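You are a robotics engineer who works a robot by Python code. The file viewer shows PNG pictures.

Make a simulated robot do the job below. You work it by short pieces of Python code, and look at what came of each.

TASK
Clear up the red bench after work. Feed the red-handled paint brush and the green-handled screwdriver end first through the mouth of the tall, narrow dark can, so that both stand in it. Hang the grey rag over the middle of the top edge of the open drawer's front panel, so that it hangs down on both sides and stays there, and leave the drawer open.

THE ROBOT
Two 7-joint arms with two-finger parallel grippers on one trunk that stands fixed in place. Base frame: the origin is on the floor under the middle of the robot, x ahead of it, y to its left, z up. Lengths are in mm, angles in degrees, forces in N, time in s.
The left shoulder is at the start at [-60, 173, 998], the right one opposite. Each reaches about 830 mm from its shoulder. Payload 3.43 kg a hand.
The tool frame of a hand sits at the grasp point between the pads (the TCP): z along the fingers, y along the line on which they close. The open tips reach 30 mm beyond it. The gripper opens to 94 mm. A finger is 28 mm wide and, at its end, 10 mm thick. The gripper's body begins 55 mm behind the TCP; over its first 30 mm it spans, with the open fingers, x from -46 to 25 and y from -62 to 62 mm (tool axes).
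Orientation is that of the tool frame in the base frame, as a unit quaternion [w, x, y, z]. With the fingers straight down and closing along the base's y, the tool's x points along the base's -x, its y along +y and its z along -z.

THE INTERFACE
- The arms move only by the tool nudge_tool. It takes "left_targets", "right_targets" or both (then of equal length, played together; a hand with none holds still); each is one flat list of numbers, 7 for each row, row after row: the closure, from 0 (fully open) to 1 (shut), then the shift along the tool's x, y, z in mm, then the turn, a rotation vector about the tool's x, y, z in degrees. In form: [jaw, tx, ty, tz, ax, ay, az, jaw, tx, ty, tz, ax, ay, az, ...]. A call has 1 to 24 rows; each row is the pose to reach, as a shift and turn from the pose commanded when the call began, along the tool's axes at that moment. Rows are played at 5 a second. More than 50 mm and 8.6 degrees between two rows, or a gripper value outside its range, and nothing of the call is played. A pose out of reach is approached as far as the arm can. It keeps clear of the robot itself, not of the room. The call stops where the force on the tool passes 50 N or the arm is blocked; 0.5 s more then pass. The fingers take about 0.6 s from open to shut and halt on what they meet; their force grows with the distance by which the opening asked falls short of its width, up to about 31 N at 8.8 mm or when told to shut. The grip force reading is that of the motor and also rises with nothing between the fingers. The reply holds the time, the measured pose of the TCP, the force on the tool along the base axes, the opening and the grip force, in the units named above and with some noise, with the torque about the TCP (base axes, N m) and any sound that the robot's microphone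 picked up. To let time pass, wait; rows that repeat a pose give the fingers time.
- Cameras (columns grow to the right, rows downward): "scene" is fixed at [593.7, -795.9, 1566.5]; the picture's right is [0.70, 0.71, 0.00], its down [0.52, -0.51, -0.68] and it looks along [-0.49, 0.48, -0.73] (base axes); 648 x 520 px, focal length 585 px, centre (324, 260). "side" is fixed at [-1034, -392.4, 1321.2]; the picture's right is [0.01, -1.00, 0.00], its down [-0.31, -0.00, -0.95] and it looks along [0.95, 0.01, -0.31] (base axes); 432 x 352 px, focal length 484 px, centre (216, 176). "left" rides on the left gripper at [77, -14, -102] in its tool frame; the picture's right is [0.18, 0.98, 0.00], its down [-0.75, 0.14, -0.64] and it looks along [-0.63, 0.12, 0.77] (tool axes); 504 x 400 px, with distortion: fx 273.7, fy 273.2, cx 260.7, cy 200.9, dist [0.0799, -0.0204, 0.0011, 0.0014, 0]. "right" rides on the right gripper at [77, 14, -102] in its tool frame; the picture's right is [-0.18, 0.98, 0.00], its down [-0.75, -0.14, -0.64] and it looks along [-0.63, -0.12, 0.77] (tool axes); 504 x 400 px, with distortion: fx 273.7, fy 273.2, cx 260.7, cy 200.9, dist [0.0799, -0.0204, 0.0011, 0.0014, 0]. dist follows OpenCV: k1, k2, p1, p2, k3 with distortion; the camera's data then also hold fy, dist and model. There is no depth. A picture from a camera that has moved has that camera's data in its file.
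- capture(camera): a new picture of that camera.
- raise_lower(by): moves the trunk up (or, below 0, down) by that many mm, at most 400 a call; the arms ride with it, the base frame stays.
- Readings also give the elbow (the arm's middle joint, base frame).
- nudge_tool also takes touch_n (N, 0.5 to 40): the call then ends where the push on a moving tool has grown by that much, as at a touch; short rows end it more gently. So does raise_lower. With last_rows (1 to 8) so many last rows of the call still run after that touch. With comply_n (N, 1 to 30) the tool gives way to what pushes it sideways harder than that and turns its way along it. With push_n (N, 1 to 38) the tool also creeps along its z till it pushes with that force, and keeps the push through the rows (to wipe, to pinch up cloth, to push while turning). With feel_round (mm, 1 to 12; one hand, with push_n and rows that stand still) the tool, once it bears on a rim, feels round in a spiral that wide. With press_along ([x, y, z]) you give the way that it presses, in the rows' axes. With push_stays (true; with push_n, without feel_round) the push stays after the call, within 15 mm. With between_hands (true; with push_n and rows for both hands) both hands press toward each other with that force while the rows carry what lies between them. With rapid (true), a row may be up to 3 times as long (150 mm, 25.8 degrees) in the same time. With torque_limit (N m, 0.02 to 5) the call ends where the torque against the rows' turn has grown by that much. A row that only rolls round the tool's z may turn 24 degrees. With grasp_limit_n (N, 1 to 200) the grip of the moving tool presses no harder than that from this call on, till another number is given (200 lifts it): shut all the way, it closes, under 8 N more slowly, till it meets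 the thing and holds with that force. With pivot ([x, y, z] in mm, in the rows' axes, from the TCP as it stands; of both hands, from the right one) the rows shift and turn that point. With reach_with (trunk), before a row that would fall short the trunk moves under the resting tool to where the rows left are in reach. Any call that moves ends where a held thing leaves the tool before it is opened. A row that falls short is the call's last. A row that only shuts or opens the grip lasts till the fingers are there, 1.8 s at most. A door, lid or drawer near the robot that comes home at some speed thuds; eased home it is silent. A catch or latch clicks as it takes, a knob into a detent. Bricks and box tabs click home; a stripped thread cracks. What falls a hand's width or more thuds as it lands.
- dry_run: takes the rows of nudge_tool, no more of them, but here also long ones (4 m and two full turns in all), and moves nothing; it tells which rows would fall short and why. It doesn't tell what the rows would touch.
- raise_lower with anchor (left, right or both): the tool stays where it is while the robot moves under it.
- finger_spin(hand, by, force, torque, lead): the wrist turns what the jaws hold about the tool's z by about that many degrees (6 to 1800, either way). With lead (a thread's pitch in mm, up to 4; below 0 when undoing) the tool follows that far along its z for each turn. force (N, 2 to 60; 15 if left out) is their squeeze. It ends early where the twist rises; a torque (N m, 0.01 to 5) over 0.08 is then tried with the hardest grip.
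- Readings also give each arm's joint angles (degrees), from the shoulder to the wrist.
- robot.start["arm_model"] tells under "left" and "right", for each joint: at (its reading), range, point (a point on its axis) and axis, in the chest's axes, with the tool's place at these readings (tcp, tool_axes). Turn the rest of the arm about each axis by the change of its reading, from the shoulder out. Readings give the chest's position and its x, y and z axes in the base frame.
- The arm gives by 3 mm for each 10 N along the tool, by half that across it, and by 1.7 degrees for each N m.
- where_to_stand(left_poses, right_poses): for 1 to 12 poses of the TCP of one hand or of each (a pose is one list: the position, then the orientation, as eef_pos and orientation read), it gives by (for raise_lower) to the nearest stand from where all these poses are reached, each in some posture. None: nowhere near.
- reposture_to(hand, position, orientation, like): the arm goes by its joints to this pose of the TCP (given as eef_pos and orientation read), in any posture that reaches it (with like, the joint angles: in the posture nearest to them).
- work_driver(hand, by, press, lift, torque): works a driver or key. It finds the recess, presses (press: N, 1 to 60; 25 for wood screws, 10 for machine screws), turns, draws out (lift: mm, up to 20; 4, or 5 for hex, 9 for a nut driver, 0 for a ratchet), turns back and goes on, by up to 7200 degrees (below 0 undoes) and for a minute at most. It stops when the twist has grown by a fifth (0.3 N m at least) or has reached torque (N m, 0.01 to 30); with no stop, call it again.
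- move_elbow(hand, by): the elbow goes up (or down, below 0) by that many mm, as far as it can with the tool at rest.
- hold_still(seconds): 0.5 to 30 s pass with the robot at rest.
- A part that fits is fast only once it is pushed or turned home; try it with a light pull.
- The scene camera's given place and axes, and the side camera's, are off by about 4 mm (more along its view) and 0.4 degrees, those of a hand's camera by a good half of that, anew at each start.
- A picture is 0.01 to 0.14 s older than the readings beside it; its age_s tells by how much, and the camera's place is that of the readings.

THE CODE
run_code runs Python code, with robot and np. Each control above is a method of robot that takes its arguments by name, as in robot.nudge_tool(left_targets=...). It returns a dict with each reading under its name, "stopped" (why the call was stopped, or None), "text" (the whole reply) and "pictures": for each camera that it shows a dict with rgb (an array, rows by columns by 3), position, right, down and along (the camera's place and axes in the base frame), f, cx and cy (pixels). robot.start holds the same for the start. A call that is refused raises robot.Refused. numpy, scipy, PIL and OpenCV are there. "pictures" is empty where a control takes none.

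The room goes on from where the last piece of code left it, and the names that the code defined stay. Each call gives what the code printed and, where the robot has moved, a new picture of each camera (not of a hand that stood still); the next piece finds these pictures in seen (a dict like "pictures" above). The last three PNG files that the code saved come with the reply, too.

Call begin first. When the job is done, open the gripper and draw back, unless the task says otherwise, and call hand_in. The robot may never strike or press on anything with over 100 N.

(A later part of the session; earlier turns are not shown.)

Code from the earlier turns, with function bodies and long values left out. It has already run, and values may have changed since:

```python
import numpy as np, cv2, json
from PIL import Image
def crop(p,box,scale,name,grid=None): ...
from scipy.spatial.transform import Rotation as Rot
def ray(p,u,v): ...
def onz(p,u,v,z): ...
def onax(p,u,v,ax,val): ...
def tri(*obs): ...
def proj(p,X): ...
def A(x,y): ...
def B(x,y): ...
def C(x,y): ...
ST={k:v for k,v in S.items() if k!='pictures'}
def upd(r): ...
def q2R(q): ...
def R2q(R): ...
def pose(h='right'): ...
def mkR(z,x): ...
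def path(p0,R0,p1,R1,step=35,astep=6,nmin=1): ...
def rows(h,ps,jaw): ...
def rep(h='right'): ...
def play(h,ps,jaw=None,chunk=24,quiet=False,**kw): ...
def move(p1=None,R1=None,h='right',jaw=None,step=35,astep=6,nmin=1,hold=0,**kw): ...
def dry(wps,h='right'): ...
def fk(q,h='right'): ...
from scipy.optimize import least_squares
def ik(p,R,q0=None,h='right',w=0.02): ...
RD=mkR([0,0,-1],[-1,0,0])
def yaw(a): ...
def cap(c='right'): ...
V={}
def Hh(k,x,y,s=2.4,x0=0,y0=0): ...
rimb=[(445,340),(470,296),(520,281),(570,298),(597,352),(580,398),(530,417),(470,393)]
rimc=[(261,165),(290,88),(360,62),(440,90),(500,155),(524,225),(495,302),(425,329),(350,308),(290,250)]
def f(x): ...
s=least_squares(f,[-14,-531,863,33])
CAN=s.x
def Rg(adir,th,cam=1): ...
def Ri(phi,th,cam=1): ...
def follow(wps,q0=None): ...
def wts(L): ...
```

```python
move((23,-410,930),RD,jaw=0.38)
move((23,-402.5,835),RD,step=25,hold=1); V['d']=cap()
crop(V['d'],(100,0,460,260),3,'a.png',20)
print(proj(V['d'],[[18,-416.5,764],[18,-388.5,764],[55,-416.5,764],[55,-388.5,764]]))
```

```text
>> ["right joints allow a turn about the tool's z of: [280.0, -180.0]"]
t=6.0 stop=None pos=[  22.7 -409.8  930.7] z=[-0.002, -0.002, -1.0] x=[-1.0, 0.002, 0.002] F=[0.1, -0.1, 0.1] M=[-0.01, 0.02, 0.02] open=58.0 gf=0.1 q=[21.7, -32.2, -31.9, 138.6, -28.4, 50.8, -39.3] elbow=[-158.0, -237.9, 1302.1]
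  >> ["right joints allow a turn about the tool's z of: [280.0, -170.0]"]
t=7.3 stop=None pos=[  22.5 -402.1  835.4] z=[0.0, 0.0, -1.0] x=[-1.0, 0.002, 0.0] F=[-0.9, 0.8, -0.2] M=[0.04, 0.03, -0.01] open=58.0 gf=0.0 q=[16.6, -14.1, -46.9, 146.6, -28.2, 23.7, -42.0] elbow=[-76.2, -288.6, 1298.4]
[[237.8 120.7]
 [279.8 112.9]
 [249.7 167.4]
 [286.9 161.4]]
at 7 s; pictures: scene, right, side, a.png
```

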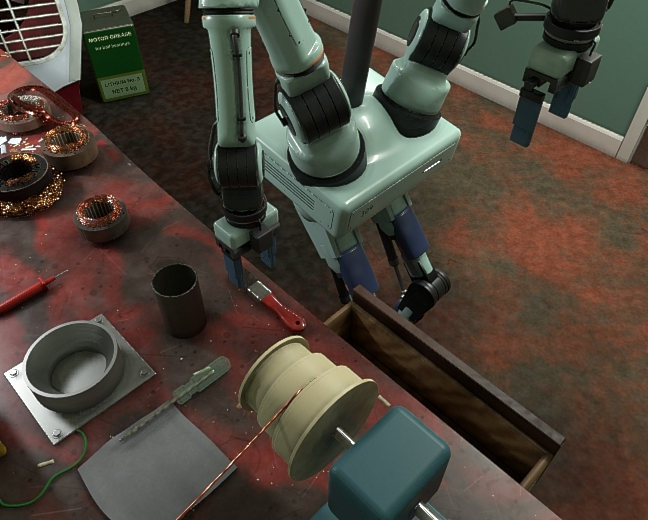

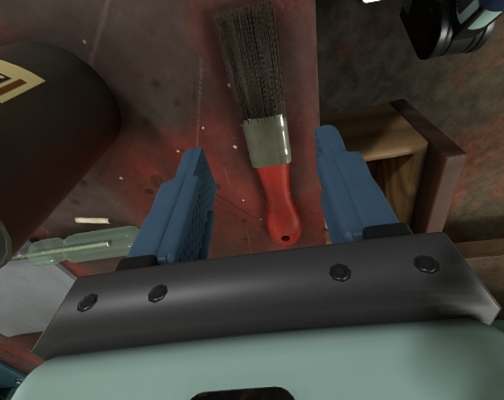

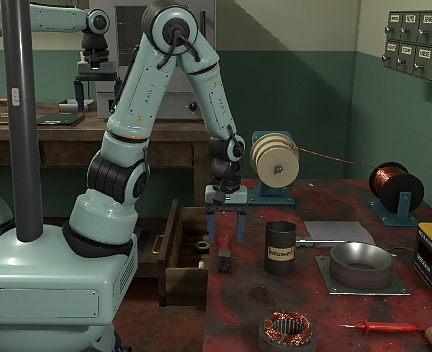

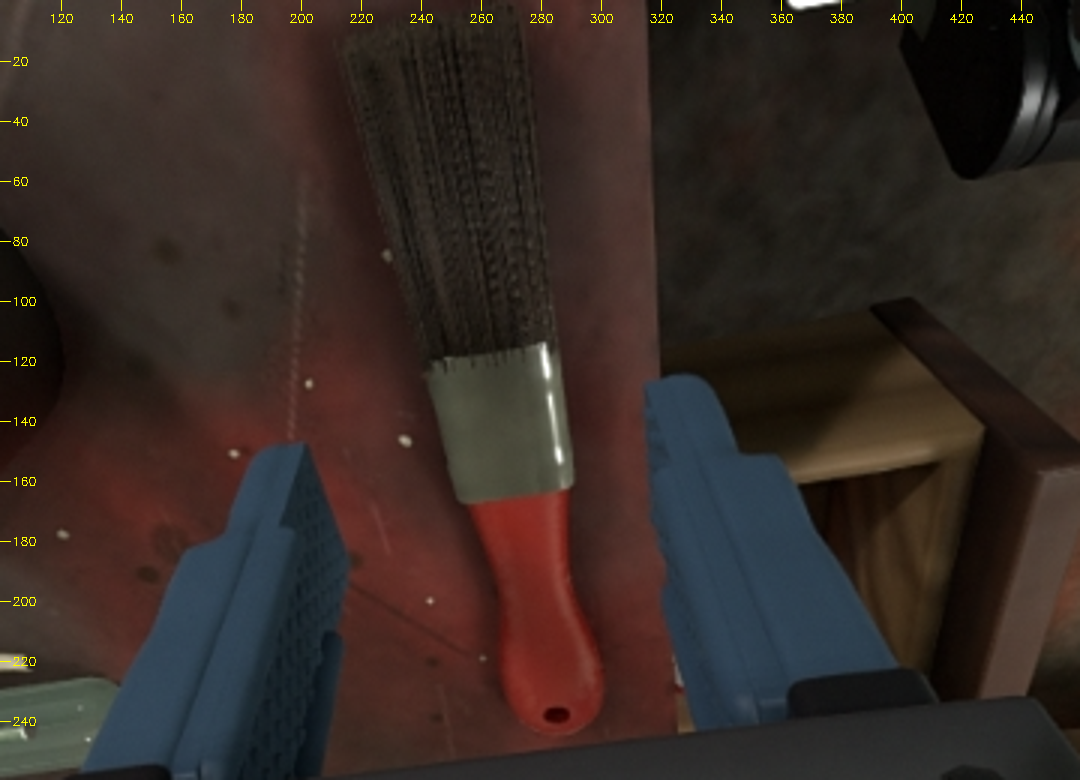

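```python
p,R=pose()
print(proj(V['d'],[p+R@np.array([14,-29,30.]),p+R@np.array([14,29,30.])]))
for xy in[(427,372),(553,343),(460,503),(573,487),(557,714),(560,735)]:
    print(onz(*Hh('d',*xy,s=3,x0=100),763))
print('dots',tri(Hh('b',657,318),Hh('c',635,215),Hh('d',234,454,s=3,x0=100)),tri(Hh('b',728,311),Hh('c',735,205),Hh('d',405,441,s=3,x0=100)))
print('hole',tri(Hh('a',711,143),Hh('b',779,438),Hh('c',802,391),Hh('d',557,714,s=3,x0=100)))
r=upd(robot.raise_lower(by=55,anchor='right'));print(r['text'])
```

```text
[[201.6 141.3]
 [311.9 122. ]]
[  20.8 -414.5  763. ]
[  19.5 -386.   763. ]
[  55.9 -414.3  763. ]
[  56.5 -385.9  763. ]
[ 137.5 -400.5  763. ]
[ 147.4 -400.9  763. ]
dots (array([  40.2, -471.3,  747.8]), array([0.4, 0.2, 0.2])) (array([  45. , -427.1,  746.3]), array([0.2, 0.2, 0.2]))
hole (array([ 135.7, -402.2,  764.4]), array([1.3, 0.2, 0.4, 1.8]))
time: 8.3
left_eef_pos: [290.9, -54.2, 1103.3]
left_orientation: [0.0, 0.0, 1.0, 0.0]
left_contact_force: [-0.2, 0.2, -0.9]
left_moment: [-0.03, -0.01, 0.0]
left_opening: 93.9
left_grasp_force: 0.1
left_joint angles: [-50.3, 21.9, -3.6, 81.7, -18.3, 85.8, 48.3]
left_elbow: [82.2, 163.3, 1295.7]
right_eef_pos: [23.3, -403.8, 835.1]
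right_orientation: [0.0, 0.001, 1.0, 0.0]
right_contact_force: [-0.8, -0.2, 0.1]
right_moment: [0.02, 0.0, -0.03]
right_opening: 58.0
right_grasp_force: 0.0
right_joint angles: [15.2, -12.2, -49.7, 146.8, -27.5, 21.6, -43.4]
right_elbow: [-63.6, -293.9, 1303.8]
right hand out of reach, approached as far as the arm can: row 1
trunk travel left (down, up): [-281.0, 54.0]
chest position: [-87.1, 0.4, 1008.7]
chest axes: [[0.9899, 0.0, -0.1417], [0.0, 1.0, 0.0], [0.1417, 0.0, 0.9899]]
at 8 s; pictures: scene, left, side
```

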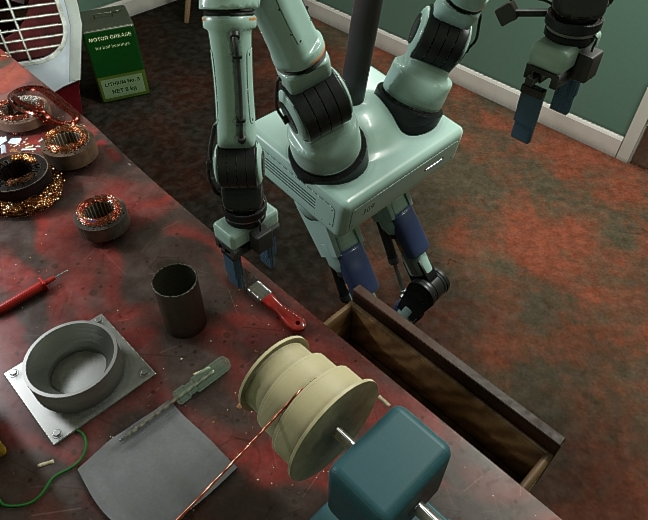

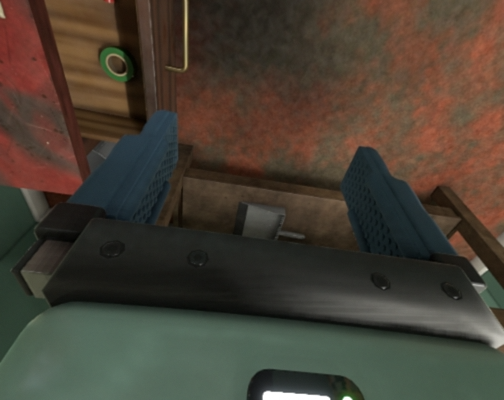

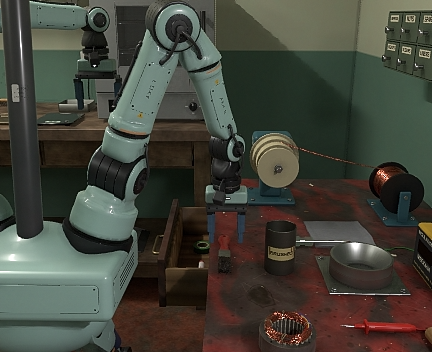

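```python
RB=Rot.from_euler('x',4,degrees=True).as_matrix()@RD
print(RB[:,2])
dry([((24,-403,835),RB),((24,-402.5,776),RB)])
move((24,-403,835),RB,nmin=2)
move((24,-402.5,795),RB,step=15,hold=1)
move((24,-402.5,770),RB,step=2.5,touch_n=3)
```

```text
[ 0.   0.1 -1. ]
every row is in reach
  >> ["right joints allow a turn about the tool's z of: [250.0, -170.0]"]
t=9.3 stop=None pos=[  25.1 -401.5  835.9] z=[-0.0, 0.074, -0.997] x=[-1.0, -0.006, -0.0] F=[0.5, -0.2, 0.2] M=[-0.02, -0.02, -0.01] open=58.0 gf=0.1 q=[9.0, -11.9, -56.3, 144.1, -20.3, 26.1, -51.3] elbow=[-63.7, -301.3, 1299.2]
  >> ["right joints allow a turn about the tool's z of: [320.0, -80.0]"]
t=10.6 stop=None pos=[  24.1 -404.1  793.5] z=[-0.002, 0.068, -0.998] x=[-1.0, 0.002, 0.002] F=[0.7, 1.4, 0.1] M=[-0.03, 0.07, -0.01] open=58.0 gf=0.0 q=[6.4, 6.3, -66.2, 144.5, 29.9, 17.1, -100.5] elbow=[31.0, -317.2, 1279.0]
  >> ["right joints allow a turn about the tool's z of: [320.0, -80.0]", "stopped in row 7 (right hand): the force on the tool changed by as much as was asked; the commanded pose now lies on the row's line, as far along as the tool got"]
t=12.5 stop=stopped in row 7 (right hand): the force on the tool changed by as much as was asked; the commanded pose now lies on the row's line, as far along as the tool got pos=[  22.6 -403.1  782.8] z=[-0.002, 0.068, -0.998] x=[-1.0, 0.004, 0.002] F=[-0.4, 0.0, 0.0] M=[-0.02, 0.02, 0.0] open=58.0 gf=0.4 q=[16.0, 9.1, -57.2, 144.6, 40.5, 16.0, -110.9] elbow=[39.7, -329.7, 1272.1]
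at 12 s; pictures: scene, right, side
```

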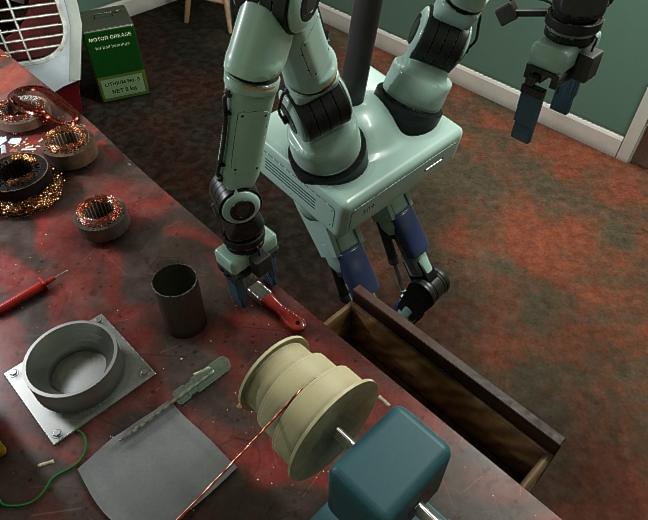

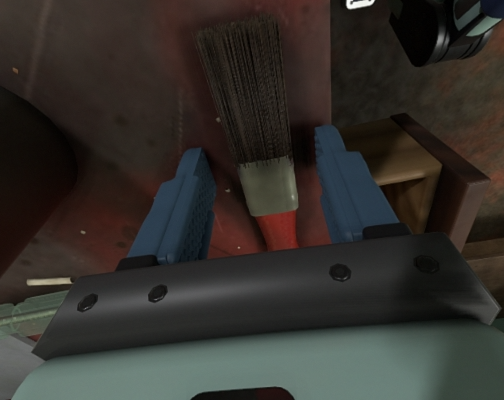

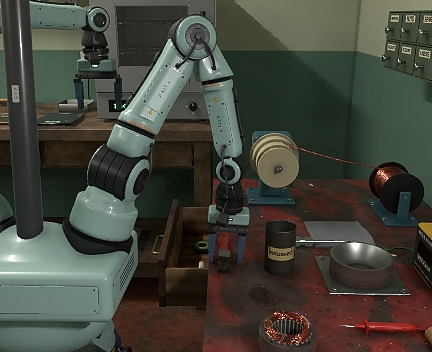

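```python
p,R=pose()
play('right',[(p,R)]*3,jaw=1.0,grasp_limit_n=25)
play('right',[(p,R)]*2,jaw=1.0)
V['e']=cap()
p,R=pose()
move(p+[0,-5,40],R,step=10,hold=1)
V['f']=cap()
```

```text
>> ["right joints allow a turn about the tool's z of: [320.0, -80.0]"]
t=14.0 stop=None pos=[  22.7 -402.9  782.8] z=[-0.002, 0.066, -0.998] x=[-1.0, -0.004, 0.002] F=[-1.0, -0.4, 0.2] M=[-0.02, -0.02, 0.0] open=28.6 gf=23.9 q=[16.0, 9.1, -57.1, 144.6, 40.2, 16.0, -110.9] elbow=[39.7, -329.7, 1272.1]
  >> ["right joints allow a turn about the tool's z of: [320.0, -80.0]"]
t=14.5 stop=None pos=[  22.7 -402.9  782.8] z=[-0.002, 0.066, -0.998] x=[-1.0, 0.006, 0.002] F=[-1.0, 0.0, -0.3] M=[0.0, 0.0, 0.0] open=28.6 gf=23.5 q=[16.0, 9.1, -57.1, 144.6, 40.4, 16.0, -110.7] elbow=[39.7, -329.7, 1272.1]
  >> ["right joints allow a turn about the tool's z of: [250.0, -170.0]"]
t=16.1 stop=None pos=[  22.1 -408.7  821.4] z=[0.002, 0.068, -0.998] x=[-1.0, 0.004, -0.002] F=[0.5, 0.4, -0.5] M=[0.01, 0.01, 0.0] open=28.6 gf=23.7 q=[3.9, -7.8, -63.8, 143.5, -13.6, 22.6, -58.3] elbow=[-45.3, -312.1, 1297.2]
at 16 s; pictures: scene, right, side
```

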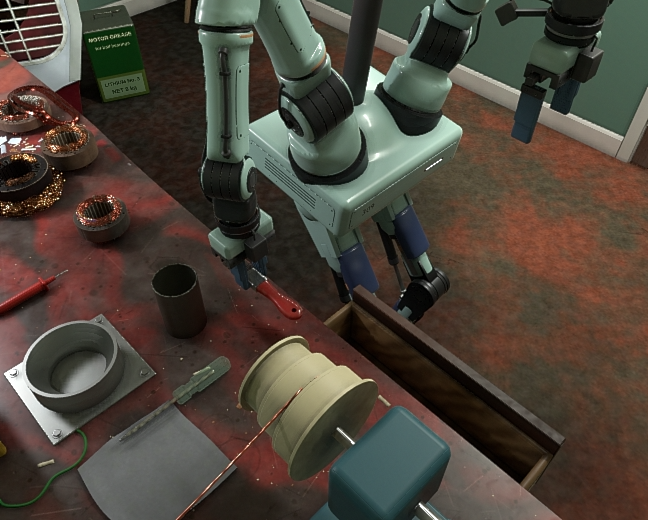

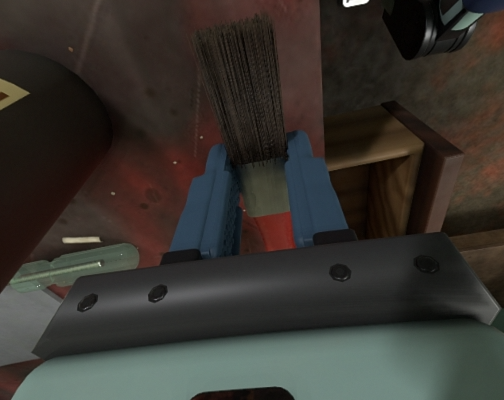

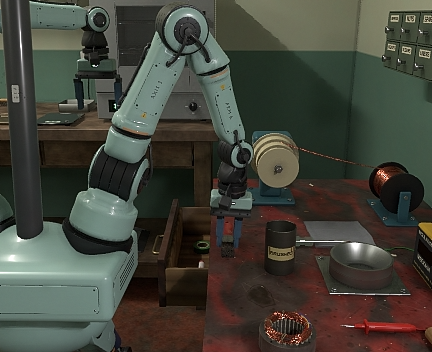

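```python
move((22,-440,1040),RD,step=30)
BR_END=np.array([-126.3,0,26.])
for phi in (-130,-140,-150):
    R1=Ri(phi,6)
    res=follow([((0,-500,1040),Rg(phi+180,0) ),((0,-510,1040),R1),(np.array([-9,-530,890])-R1@BR_END,R1),(np.array([-9,-530,754])-R1@BR_END,R1)])
    print(phi,[(q,round(e,1)) for q,e in res]); print(fk(res[-1][0])[2][3:])
    dry([((0,-500,1040),Rg(phi+180,0) ),((0,-510,1040),R1),(np.array([-9,-530,890])-R1@BR_END,R1),(np.array([-9,-530,754])-R1@BR_END,R1)])
```

```text
>> ["right joints allow a turn about the tool's z of: [280.0, -180.0]", 'stopped in row 6 (right hand): the held thing left the tool; the commanded pose is now the measured one']
t=17.6 stop=stopped in row 6 (right hand): the held thing left the tool; the commanded pose is now the measured one pos=[  23.  -424.7  937.8] z=[0.002, 0.032, -0.999] x=[-1.0, 0.002, -0.002] F=[0.2, -0.9, -1.3] M=[0.03, 0.02, 0.0] open=0.0 gf=8.6 q=[19.9, -30.1, -36.4, 135.0, -26.1, 52.2, -44.0] elbow=[-149.5, -249.9, 1307.2]
-130 [(array([  3.8, -38.1, -42.3, 111.2, -33.6,  78.4, -94.4]), np.float64(0.0)), (array([ 20.4,  -8.6, -16.5, 142.8, -93.9,  96. , -26.8]), np.float64(0.0)), (array([ 22. ,  -3.8, -18.5, 142.2, -95.4,  92.8, -22.5]), np.float64(0.0)), (array([ 28.9,  26.9, -18.4, 139. , -96. ,  84.6,   4.7]), np.float64(0.0))]
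[[ 122.  -356.7 1203.3]
 [ 141.5 -376.2 1105.5]
 [ 130.1 -364.1  903.7]
 [  85.4 -417.5  896.4]]
every row is in reach
-140 [(array([  6.6, -36.6, -41.8, 111.2, -31.7,  77.1, -86.4]), np.float64(0.0)), (array([ 20.3,  -4.1, -17.7, 135.6, -85.3,  98.8, -27.5]), np.float64(0.0)), (array([ 22. ,   0.6, -19.4, 134.4, -86.2,  95.2, -24.5]), np.float64(0.0)), (array([ 28.5,  27.7, -19. , 131.5, -85.1,  83.9,  -2.1]), np.float64(0.0))]
[[ 125.5 -356.9 1199.9]
 [ 152.5 -384.9 1106. ]
 [ 156.8 -390.8  903.7]
 [ 103.5 -435.6  896.4]]
every row is in reach
-150 [(array([  9.5, -35.1, -41.2, 111.2, -29.7,  75.8, -78.6]), np.float64(0.0)), (array([ 20. ,   0.2, -20.3, 128.2, -77.5, 101.4, -28.7]), np.float64(0.0)), (array([ 21.9,   4.8, -21.6, 126.4, -77.9,  97.5, -26.8]), np.float64(0.0)), (array([ 28.4,  29.4, -20.6, 123.7, -74.9,  84.3,  -8.6]), np.float64(0.0))]
[[ 130.7 -359.  1192.9]
 [ 162.7 -396.1 1103.9]
 [ 178.5 -421.7  903.7]
 [ 118.2 -456.5  896.4]]
every row is in reach
at 18 s; pictures: scene, right, side
```

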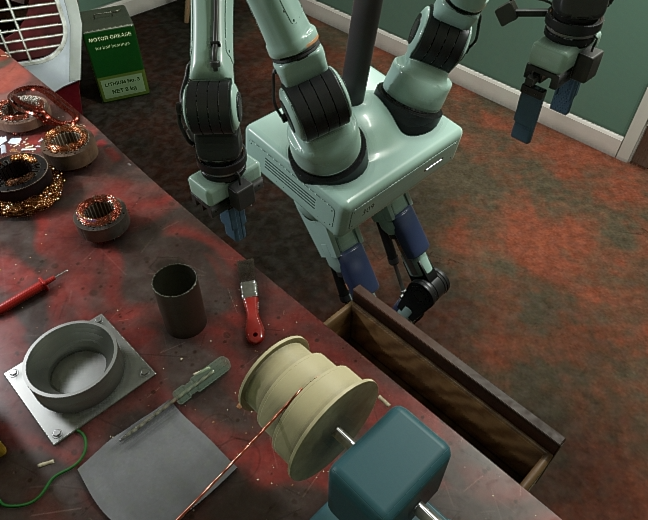

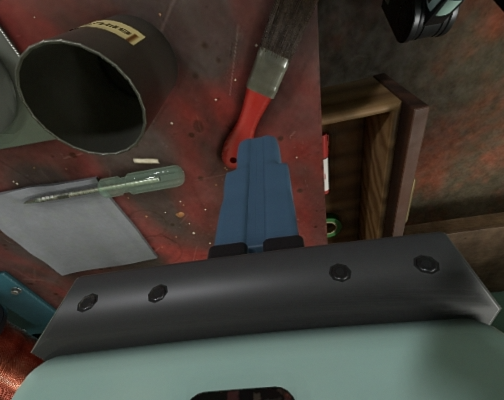

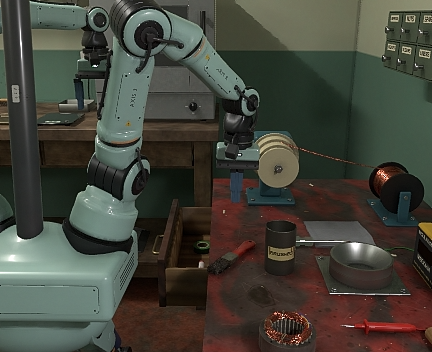

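```python
V['g']=cap()
print(ST['text'])
a=np.hstack([V[k]['rgb'][100:260,170:360] for k in 'ef'])
Image.fromarray(a).resize((380*3,160*3),Image.BICUBIC).save('a.png')
crop(V['g'],(150,0,400,260),4,'b.png',20)
V['s']=cap('scene');V['t']=cap('side')
a=np.hstack([V['s']['rgb'][170:370,190:310],V['t']['rgb'][110:310,180:300]])
Image.fromarray(a).resize((240*5,200*5),Image.BICUBIC).save('c.png')
```

```text
time: 17.6
left_eef_pos: [293.4, -55.2, 1103.4]
left_orientation: [0.0, 0.001, 1.0, 0.0]
left_contact_force: [0.3, 0.3, -0.1]
left_moment: [0.03, -0.01, -0.02]
left_opening: 93.9
left_grasp_force: 0.0
left_joint angles: [-50.4, 22.0, -3.6, 81.4, -18.3, 86.1, 48.3]
left_elbow: [84.9, 163.1, 1294.3]
right_eef_pos: [23.0, -424.7, 937.8]
right_orientation: [0.001, 0.001, 1.0, 0.016]
right_contact_force: [0.2, -0.9, -1.3]
right_moment: [0.03, 0.02, 0.0]
right_opening: 0.0
right_grasp_force: 8.6
right_joint angles: [19.9, -30.1, -36.4, 135.0, -26.1, 52.2, -44.0]
right_elbow: [-149.5, -249.9, 1307.2]
right joints allow a turn about the tool's z of: [280.0, -180.0]
trunk travel left (down, up): [-281.0, 55.0]
chest position: [-86.4, -0.7, 1007.9]
chest axes: [[0.9897, 0.0, -0.143], [0.0001, 1.0, 0.0005], [0.143, -0.0005, 0.9897]]
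stopped in row 6 (right hand): the held thing left the tool; the commanded pose is now the measured one
at 18 s; pictures: a.png, b.png, c.png
```

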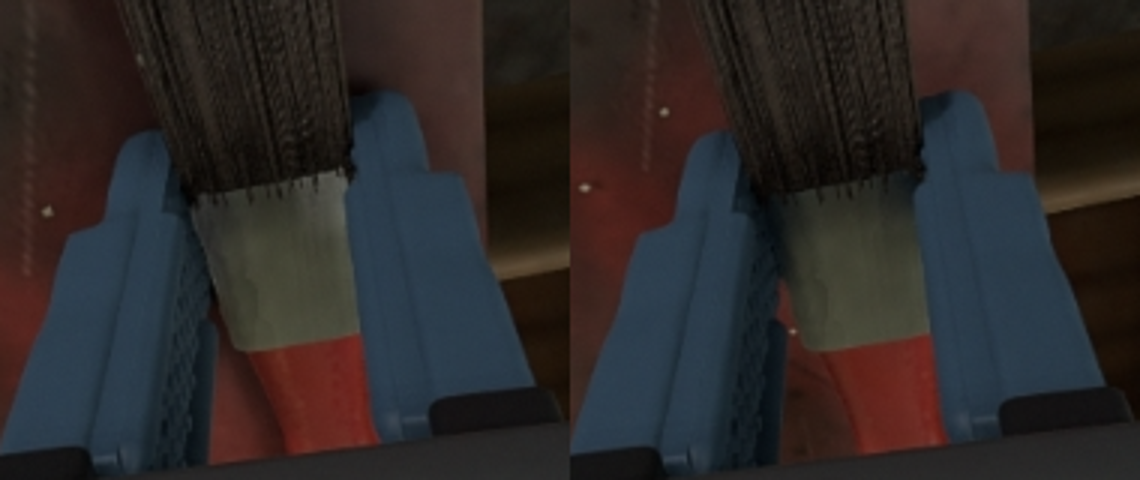

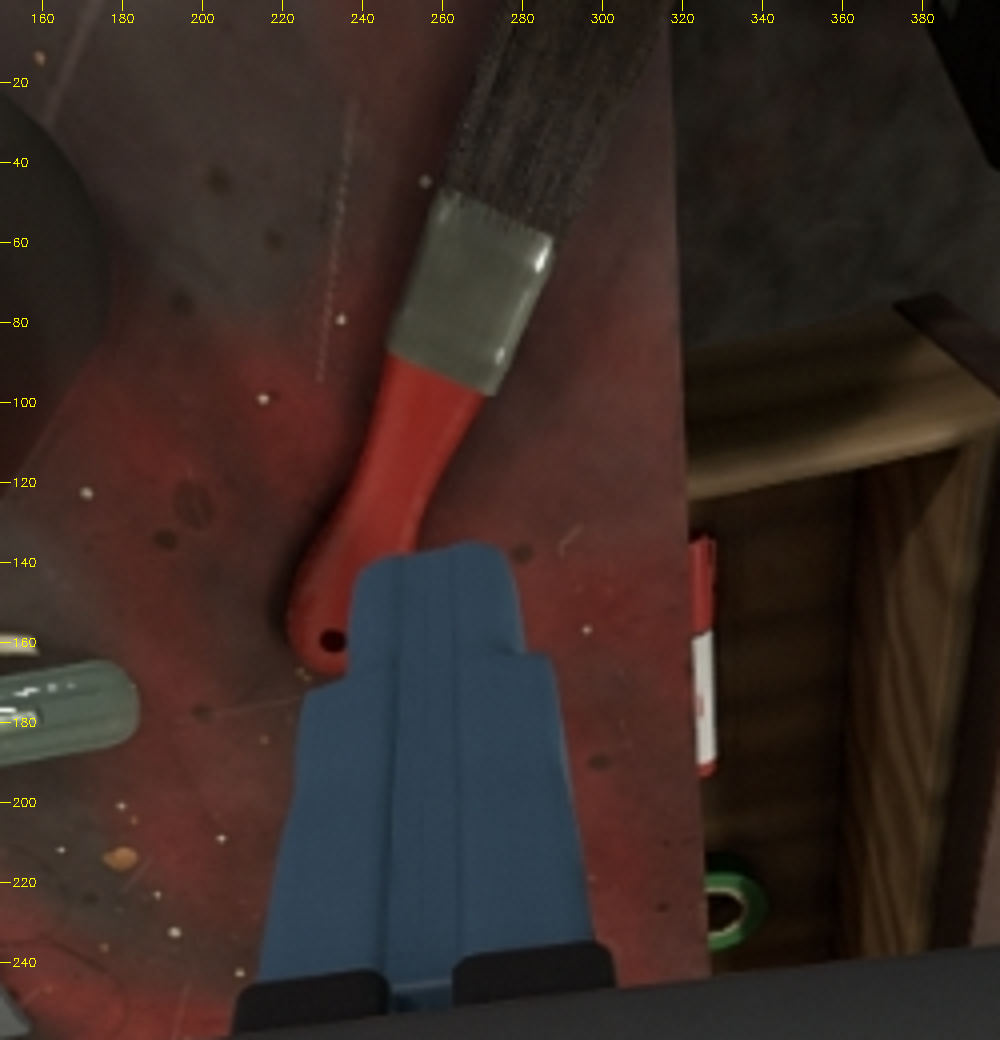

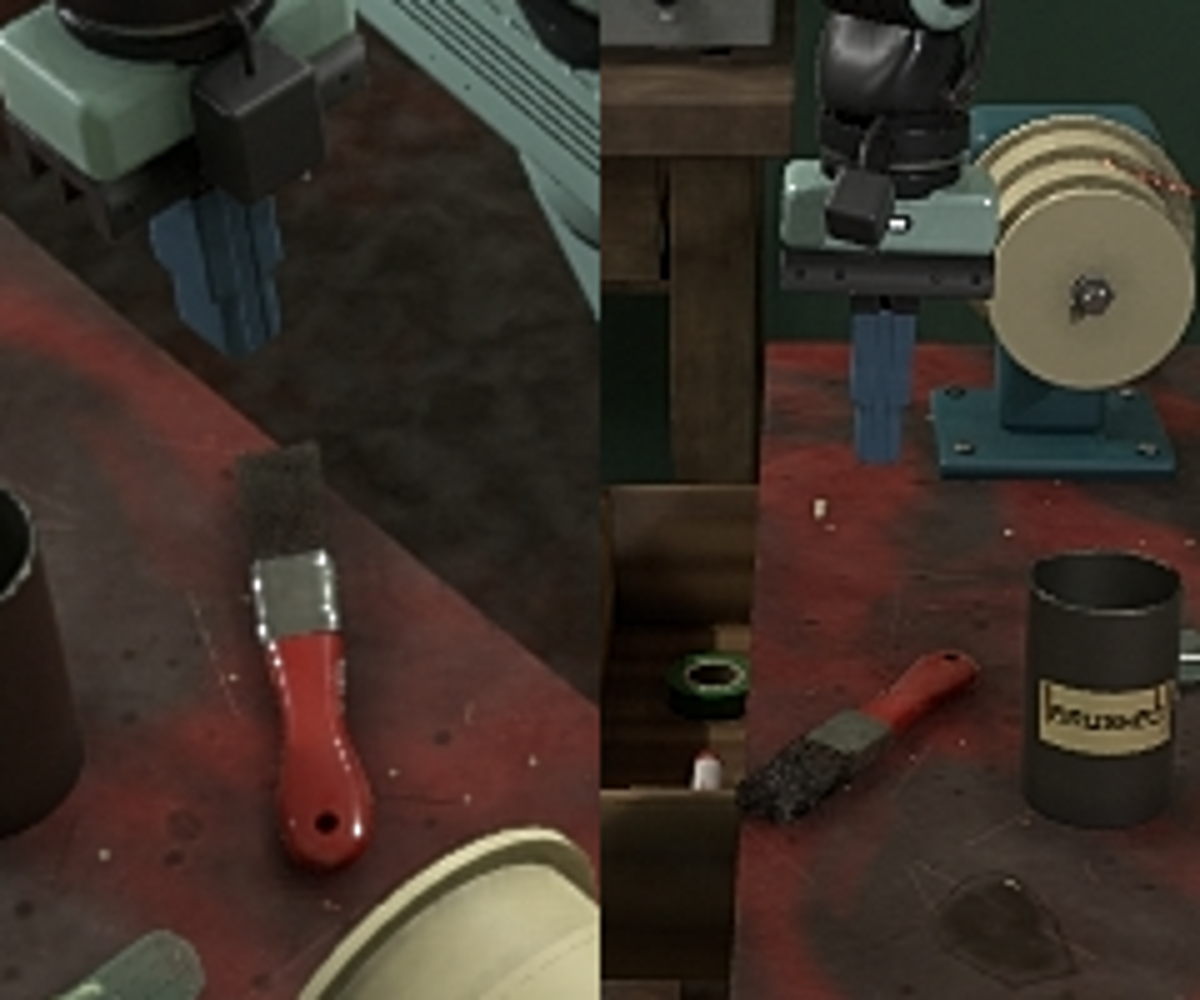

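```python
G=lambda x,y:Hh('g',x,y,s=4,x0=150)
c=np.array([onz(*G(*xy),761) for xy in[(441,189),(556,237),(389,349),(498,396)]]);print(c)
hole=onz(*G(332,641),764);print(hole)
fc=c.mean(0);d=hole-fc;ang=np.degrees(np.arctan2(d[1],d[0]));print(fc,ang,np.linalg.norm(d))
print('tri',tri(G(332,641),(V['s'],190+326/5-.5,170+822/5-.5)),tri(G(332,641),(V['t'],180+(950-600)/5-.5,110+657/5-.5)))
RB=Rg(ang,0)
dry([((fc[0],fc[1],840),RB),((fc[0],fc[1],778),RB)])
move((fc[0],fc[1],840),RB,jaw=0.45,step=20,astep=5,hold=2)
V['h']=cap();crop(V['h'],(130,0,400,260),4,'a.png',20)
```

```text
[[  -1.  -417.   761. ]
 [  13.4 -393.   761. ]
 [  29.4 -435.7  761. ]
 [  45.8 -411.5  761. ]]
[ 104.  -469.5  764. ]
[  21.9 -414.3  761. ] -33.913853577611334 98.97950166754687
tri (array([ 100.4, -471.1,  768. ]), array([2.7, 2.7])) (array([  98.8, -465.5,  772.3]), array([2.3, 2.3]))
every row is in reach
  >> ["right joints allow a turn about the tool's z of: [220.0, -200.0]"]
t=19.5 stop=None pos=[  21.3 -415.4  839.1] z=[0.004, -0.001, -1.0] x=[-0.83, 0.558, -0.004] F=[0.1, -0.5, -0.1] M=[0.04, 0.0, 0.02] open=51.2 gf=0.0 q=[24.8, -10.7, -42.5, 144.7, -17.9, 22.4, -20.4] elbow=[-52.7, -291.4, 1303.6]
at 20 s; pictures: scene, right, side, a.png
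```

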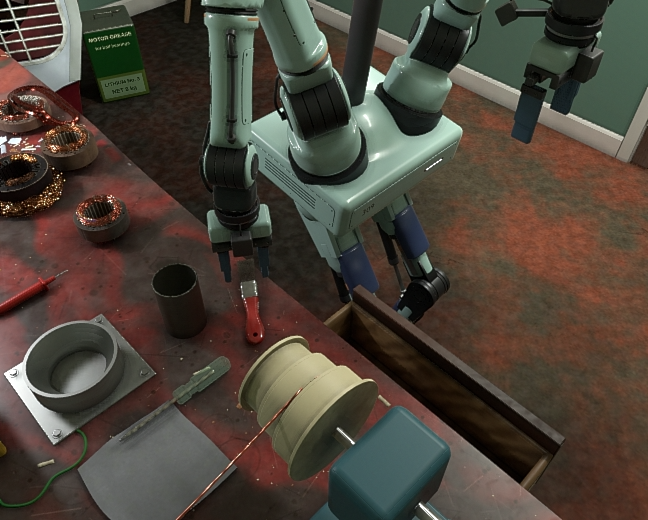

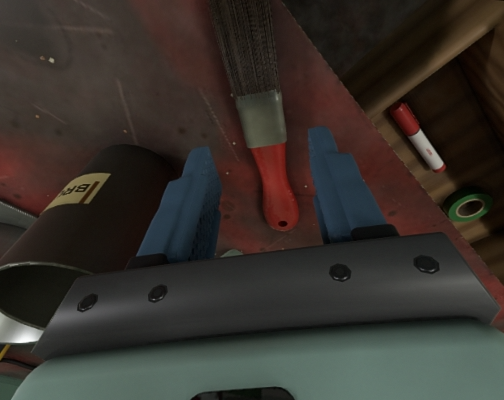

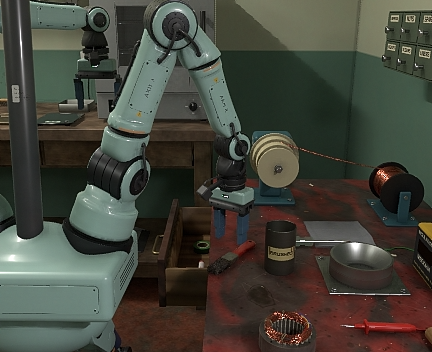

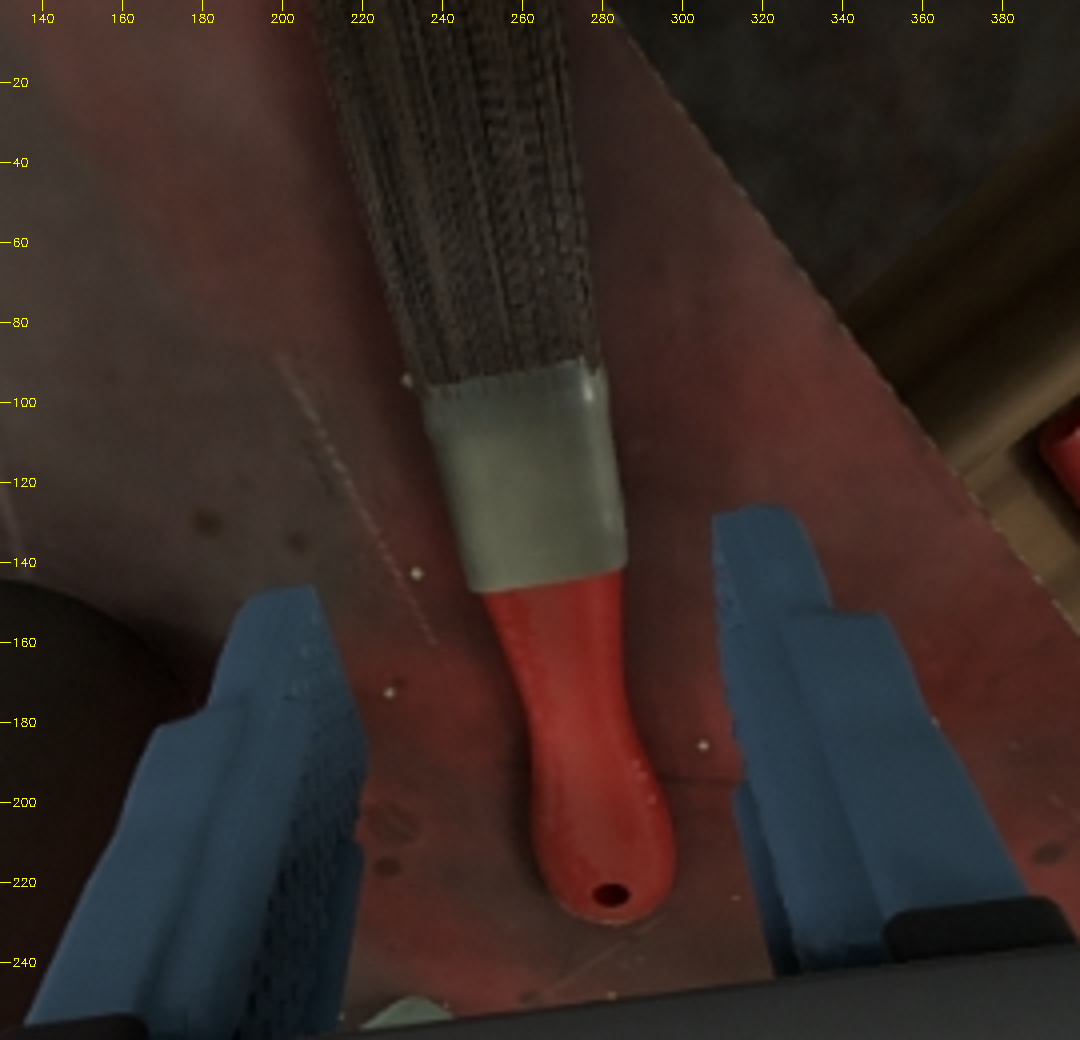

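```python
G=lambda x,y:Hh('h',x,y,s=4,x0=130)
c=np.array([onz(*G(*xy),760) for xy in[(423,398),(606,368),(470,590),(626,566)]]);print(c)
hole=onz(*G(611,894),763);fc=c.mean(0);d=hole-fc;ang=np.degrees(np.arctan2(d[1],d[0]));print(fc,hole,ang)
print(tri(G(611,894),Hh('g',332,641,s=4,x0=150)))
RB=Rg(ang,0);a=d/np.linalg.norm(d);a[2]=0
g=fc-1.5*a
move((g[0],g[1],835),RB,nmin=2)
move((g[0],g[1],792),RB,step=5,touch_n=6,hold=1)
if not ST['stopped']:
    move((g[0],g[1],776),RB,step=1.2,touch_n=2.5)
V['i']=cap();crop(V['i'],(130,0,400,260),4,'a.png',20)
```

```text
[[   0.7 -417.7  760. ]
 [  18.2 -393.3  760. ]
 [  30.3 -437.6  760. ]
 [  46.9 -413.9  760. ]]
[  24.  -415.6  760. ] [ 105.6 -469.9  763. ] -33.64223816976965
(array([ 104.5, -469.4,  763.9]), array([0.4, 0.4]))
  >> ["right joints allow a turn about the tool's z of: [210.0, -200.0]"]
t=20.3 stop=None pos=[  22.4 -414.9  834.3] z=[-0.005, 0.006, -1.0] x=[-0.833, 0.553, 0.007] F=[-0.1, 0.8, -0.1] M=[0.0, 0.03, 0.02] open=51.2 gf=0.0 q=[24.0, -9.4, -43.1, 144.5, -17.0, 21.8, -21.1] elbow=[-46.5, -293.9, 1304.6]
  >> ["right joints allow a turn about the tool's z of: [280.0, -120.0]"]
t=22.7 stop=None pos=[  22.6 -414.6  792.1] z=[0.004, -0.001, -1.0] x=[-0.833, 0.553, -0.004] F=[0.0, -0.8, 0.1] M=[0.01, 0.01, -0.02] open=51.2 gf=0.1 q=[21.9, 3.8, -49.8, 145.4, 23.4, 11.3, -61.1] elbow=[14.7, -319.5, 1281.2]
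  >> ["right joints allow a turn about the tool's z of: [280.0, -180.0]", "stopped in row 13 (right hand): the force on the tool changed by as much as was asked; the commanded pose now lies on the row's line, as far along as the tool got"]
t=25.8 stop=stopped in row 13 (right hand): the force on the tool changed by as much as was asked; the commanded pose now lies on the row's line, as far along as the tool got pos=[  23.  -412.9  780.8] z=[0.004, -0.001, -1.0] x=[-0.833, 0.553, -0.004] F=[-0.2, -0.7, 1.7] M=[-0.01, 0.06, -0.01] open=51.1 gf=0.0 q=[31.7, 6.9, -40.2, 145.3, 38.2, 9.6, -75.5] elbow=[25.5, -333.6, 1275.2]
at 26 s; pictures: scene, right, side, a.png
```

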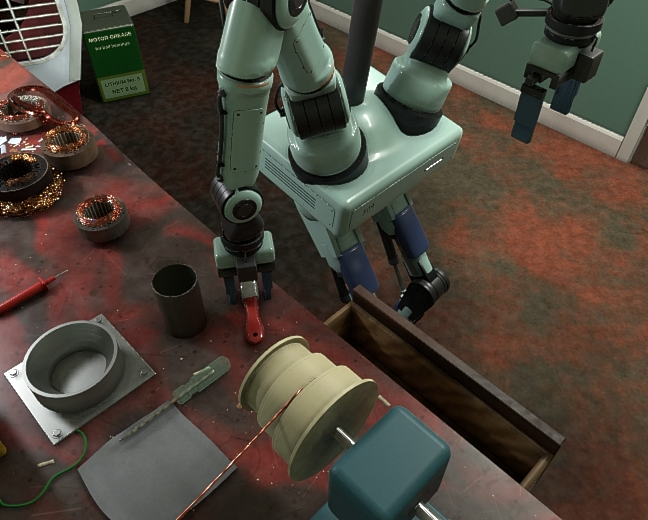

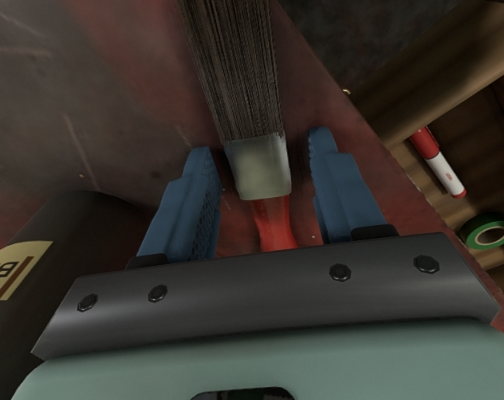

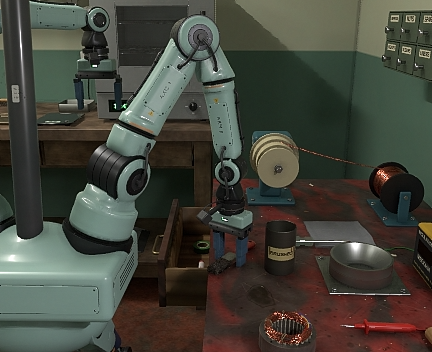

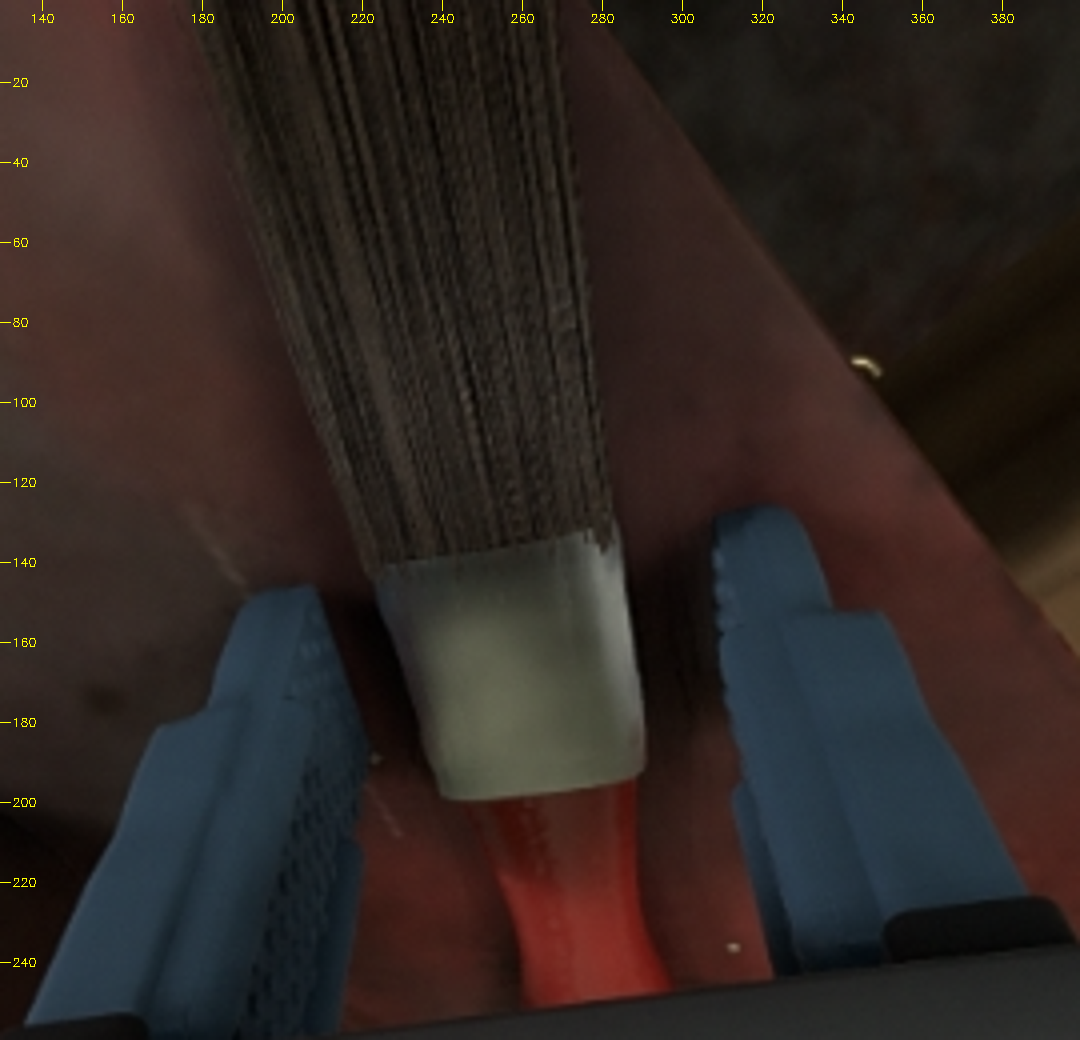

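```python
p,R=pose()
play('right',[(p,R)]*4,jaw=1.0,grasp_limit_n=15)
V['j']=cap();PG=pose()
p,R=pose()
move(p+[0,-2,12],RB,step=2,hold=1)
V['k']=cap()
upd(robot.hold_still(seconds=6));rep()
V['l']=cap()
a=np.hstack([V[k]['rgb'][60:260,180:340] for k in 'jkl'])
Image.fromarray(a).resize((480*3,200*3),Image.BICUBIC).save('a.png')
```

```text
>> ["right joints allow a turn about the tool's z of: [280.0, -180.0]"]
t=27.5 stop=None pos=[  23.  -412.6  780.9] z=[0.004, -0.001, -1.0] x=[-0.831, 0.557, -0.004] F=[0.6, 0.0, -0.3] M=[0.0, -0.01, -0.01] open=28.8 gf=15.2 q=[31.6, 6.9, -40.3, 145.3, 38.2, 9.7, -75.1] elbow=[25.5, -333.6, 1275.2]
  >> ["right joints allow a turn about the tool's z of: [280.0, -120.0]"]
t=29.4 stop=None pos=[  22.9 -416.8  792.5] z=[-0.005, 0.006, -1.0] x=[-0.835, 0.55, 0.007] F=[0.1, -0.2, -1.0] M=[0.01, -0.01, -0.01] open=28.8 gf=15.1 q=[20.9, 4.3, -50.7, 144.5, 21.8, 12.3, -59.3] elbow=[16.1, -322.9, 1282.9]
t=35.4 stop=None pos=[  22.8 -416.7  792.5] z=[-0.005, 0.006, -1.0] x=[-0.833, 0.553, 0.007] F=[-1.0, -0.5, -0.8] M=[0.04, 0.03, -0.02] open=28.8 gf=15.1 q=[20.9, 4.3, -50.7, 144.5, 21.8, 12.3, -59.3] elbow=[16.1, -322.9, 1282.9]
at 35 s; pictures: scene, right, side, a.png
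```

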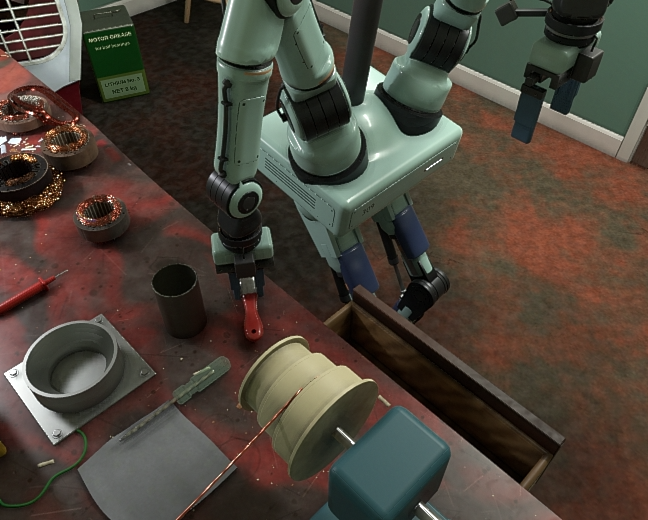

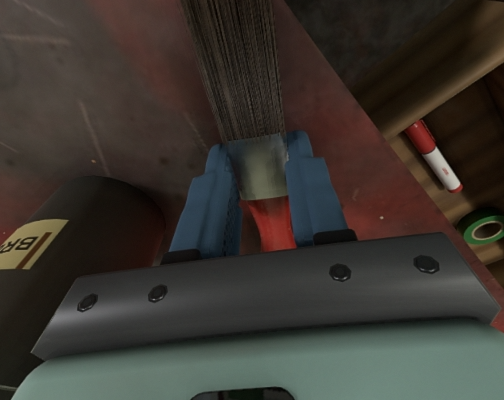

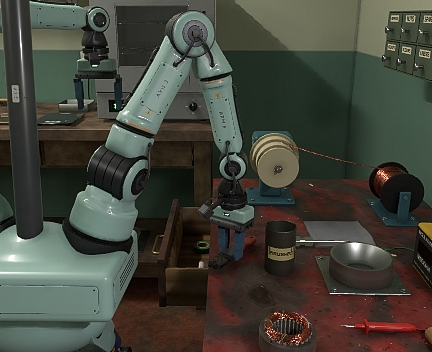

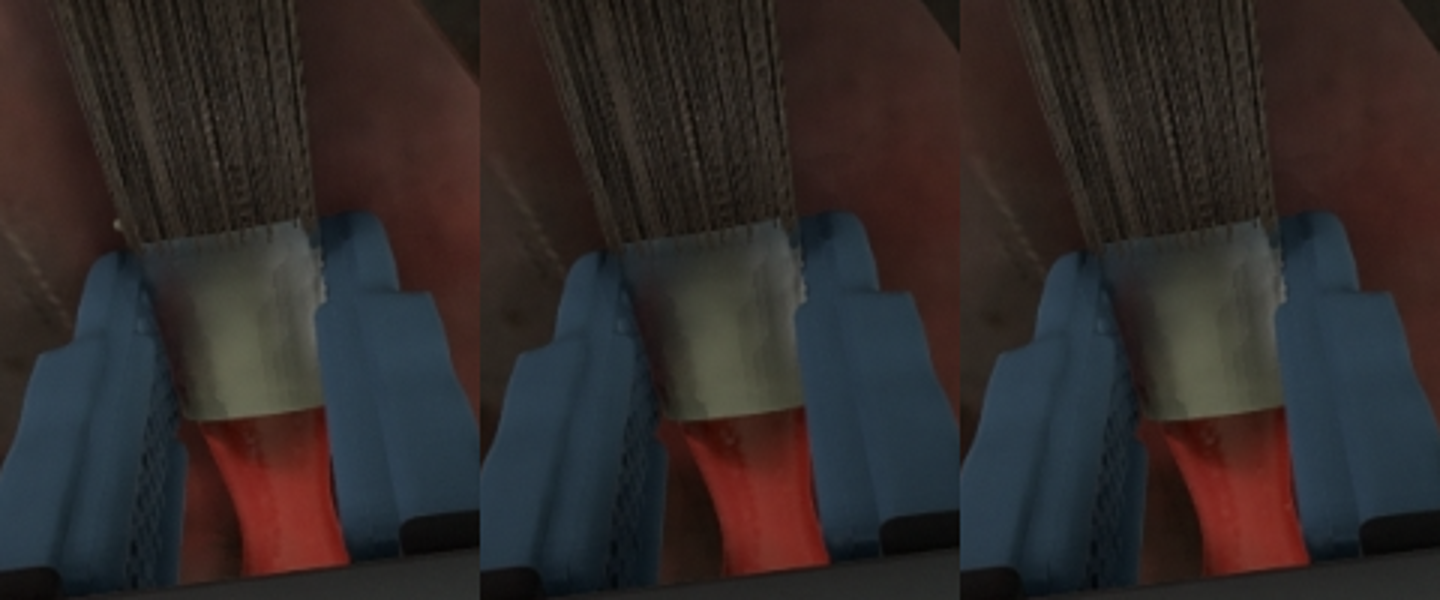

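```python
BR_END=np.array([-112.5,0,23.4])
move((45,-425,830),RB,step=5)
if not ST['stopped']: move((45,-455,925),RB,step=8)
V['m']=cap()
R1=Ri(-140,5)
E=lambda z:np.array([CAN[0],CAN[1],z])
p0,R0=pose()
pa=np.array([25,-485,1010.]);Ra=Ri(-140,5)
for p,R in path(p0,R0,pa,Ra,30,15): print(p,p+R@BR_END,p+R@np.array([77,0,23.]),p-205*R[:,2])
dry([(pa,Ra),(E(885)-R1@BR_END,R1)])
```

```text
>> ["right joints allow a turn about the tool's z of: [200.0, -210.0]"]
t=37.6 stop=None pos=[  44.8 -424.   829.4] z=[-0.004, -0.005, -1.0] x=[-0.834, 0.551, 0.0] F=[-0.2, 0.1, -0.3] M=[0.0, -0.04, 0.01] open=28.8 gf=15.0 q=[14.6, -6.2, -49.1, 141.7, -17.0, 21.3, -17.5] elbow=[-32.5, -306.0, 1296.8]
  >> ["right joints allow a turn about the tool's z of: [210.0, -200.0]"]
t=40.8 stop=None pos=[  45.9 -455.   925.7] z=[0.001, 0.002, -1.0] x=[-0.831, 0.557, 0.001] F=[0.2, -0.5, -0.4] M=[0.01, -0.01, 0.0] open=28.8 gf=15.0 q=[17.3, -22.1, -39.7, 130.3, -23.9, 47.5, -11.7] elbow=[-111.8, -273.1, 1308.0]
[  43.3 -458.8  936.2] [ 137.7 -509.5  894.9] [ -28.9 -424.8  926.3] [  82.9 -454.4 1137.3]
[  40.7 -462.5  946.8] [ 131.  -501.8  887.7] [ -35.8 -438.3  951.2] [ 117.6 -448.4 1136.3]
[  38.1 -466.2  957.3] [ 119.6 -495.2  881.6] [ -38.6 -451.8  976.6] [ 147.8 -438.1 1128.2]
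[  35.5 -470.   967.9] [ 103.8 -490.1  877.7] [ -37.2 -465.  1001.8] [ 171.7 -424.2 1114. ]
[  32.8 -473.8  978.4] [  84.4 -487.1  876.6] [ -31.9 -477.2 1025.8] [ 187.8 -407.7 1095.3]
[  30.2 -477.5  988.9] [  62.4 -486.6  879. ] [ -23.1 -488.  1048.1] [ 195.  -389.6 1073.4]
[  27.6 -481.2  999.5] [  38.7 -488.7  885.3] [ -11.5 -497.1 1067.9] [ 192.9 -371.2 1050.4]
[  25. -485. 1010.] [  14.7 -493.7  895.9] [   2.3 -504.  1084.7] [ 181.4 -353.7 1027.9]
every row is in reach
at 41 s; pictures: scene, right, side
```

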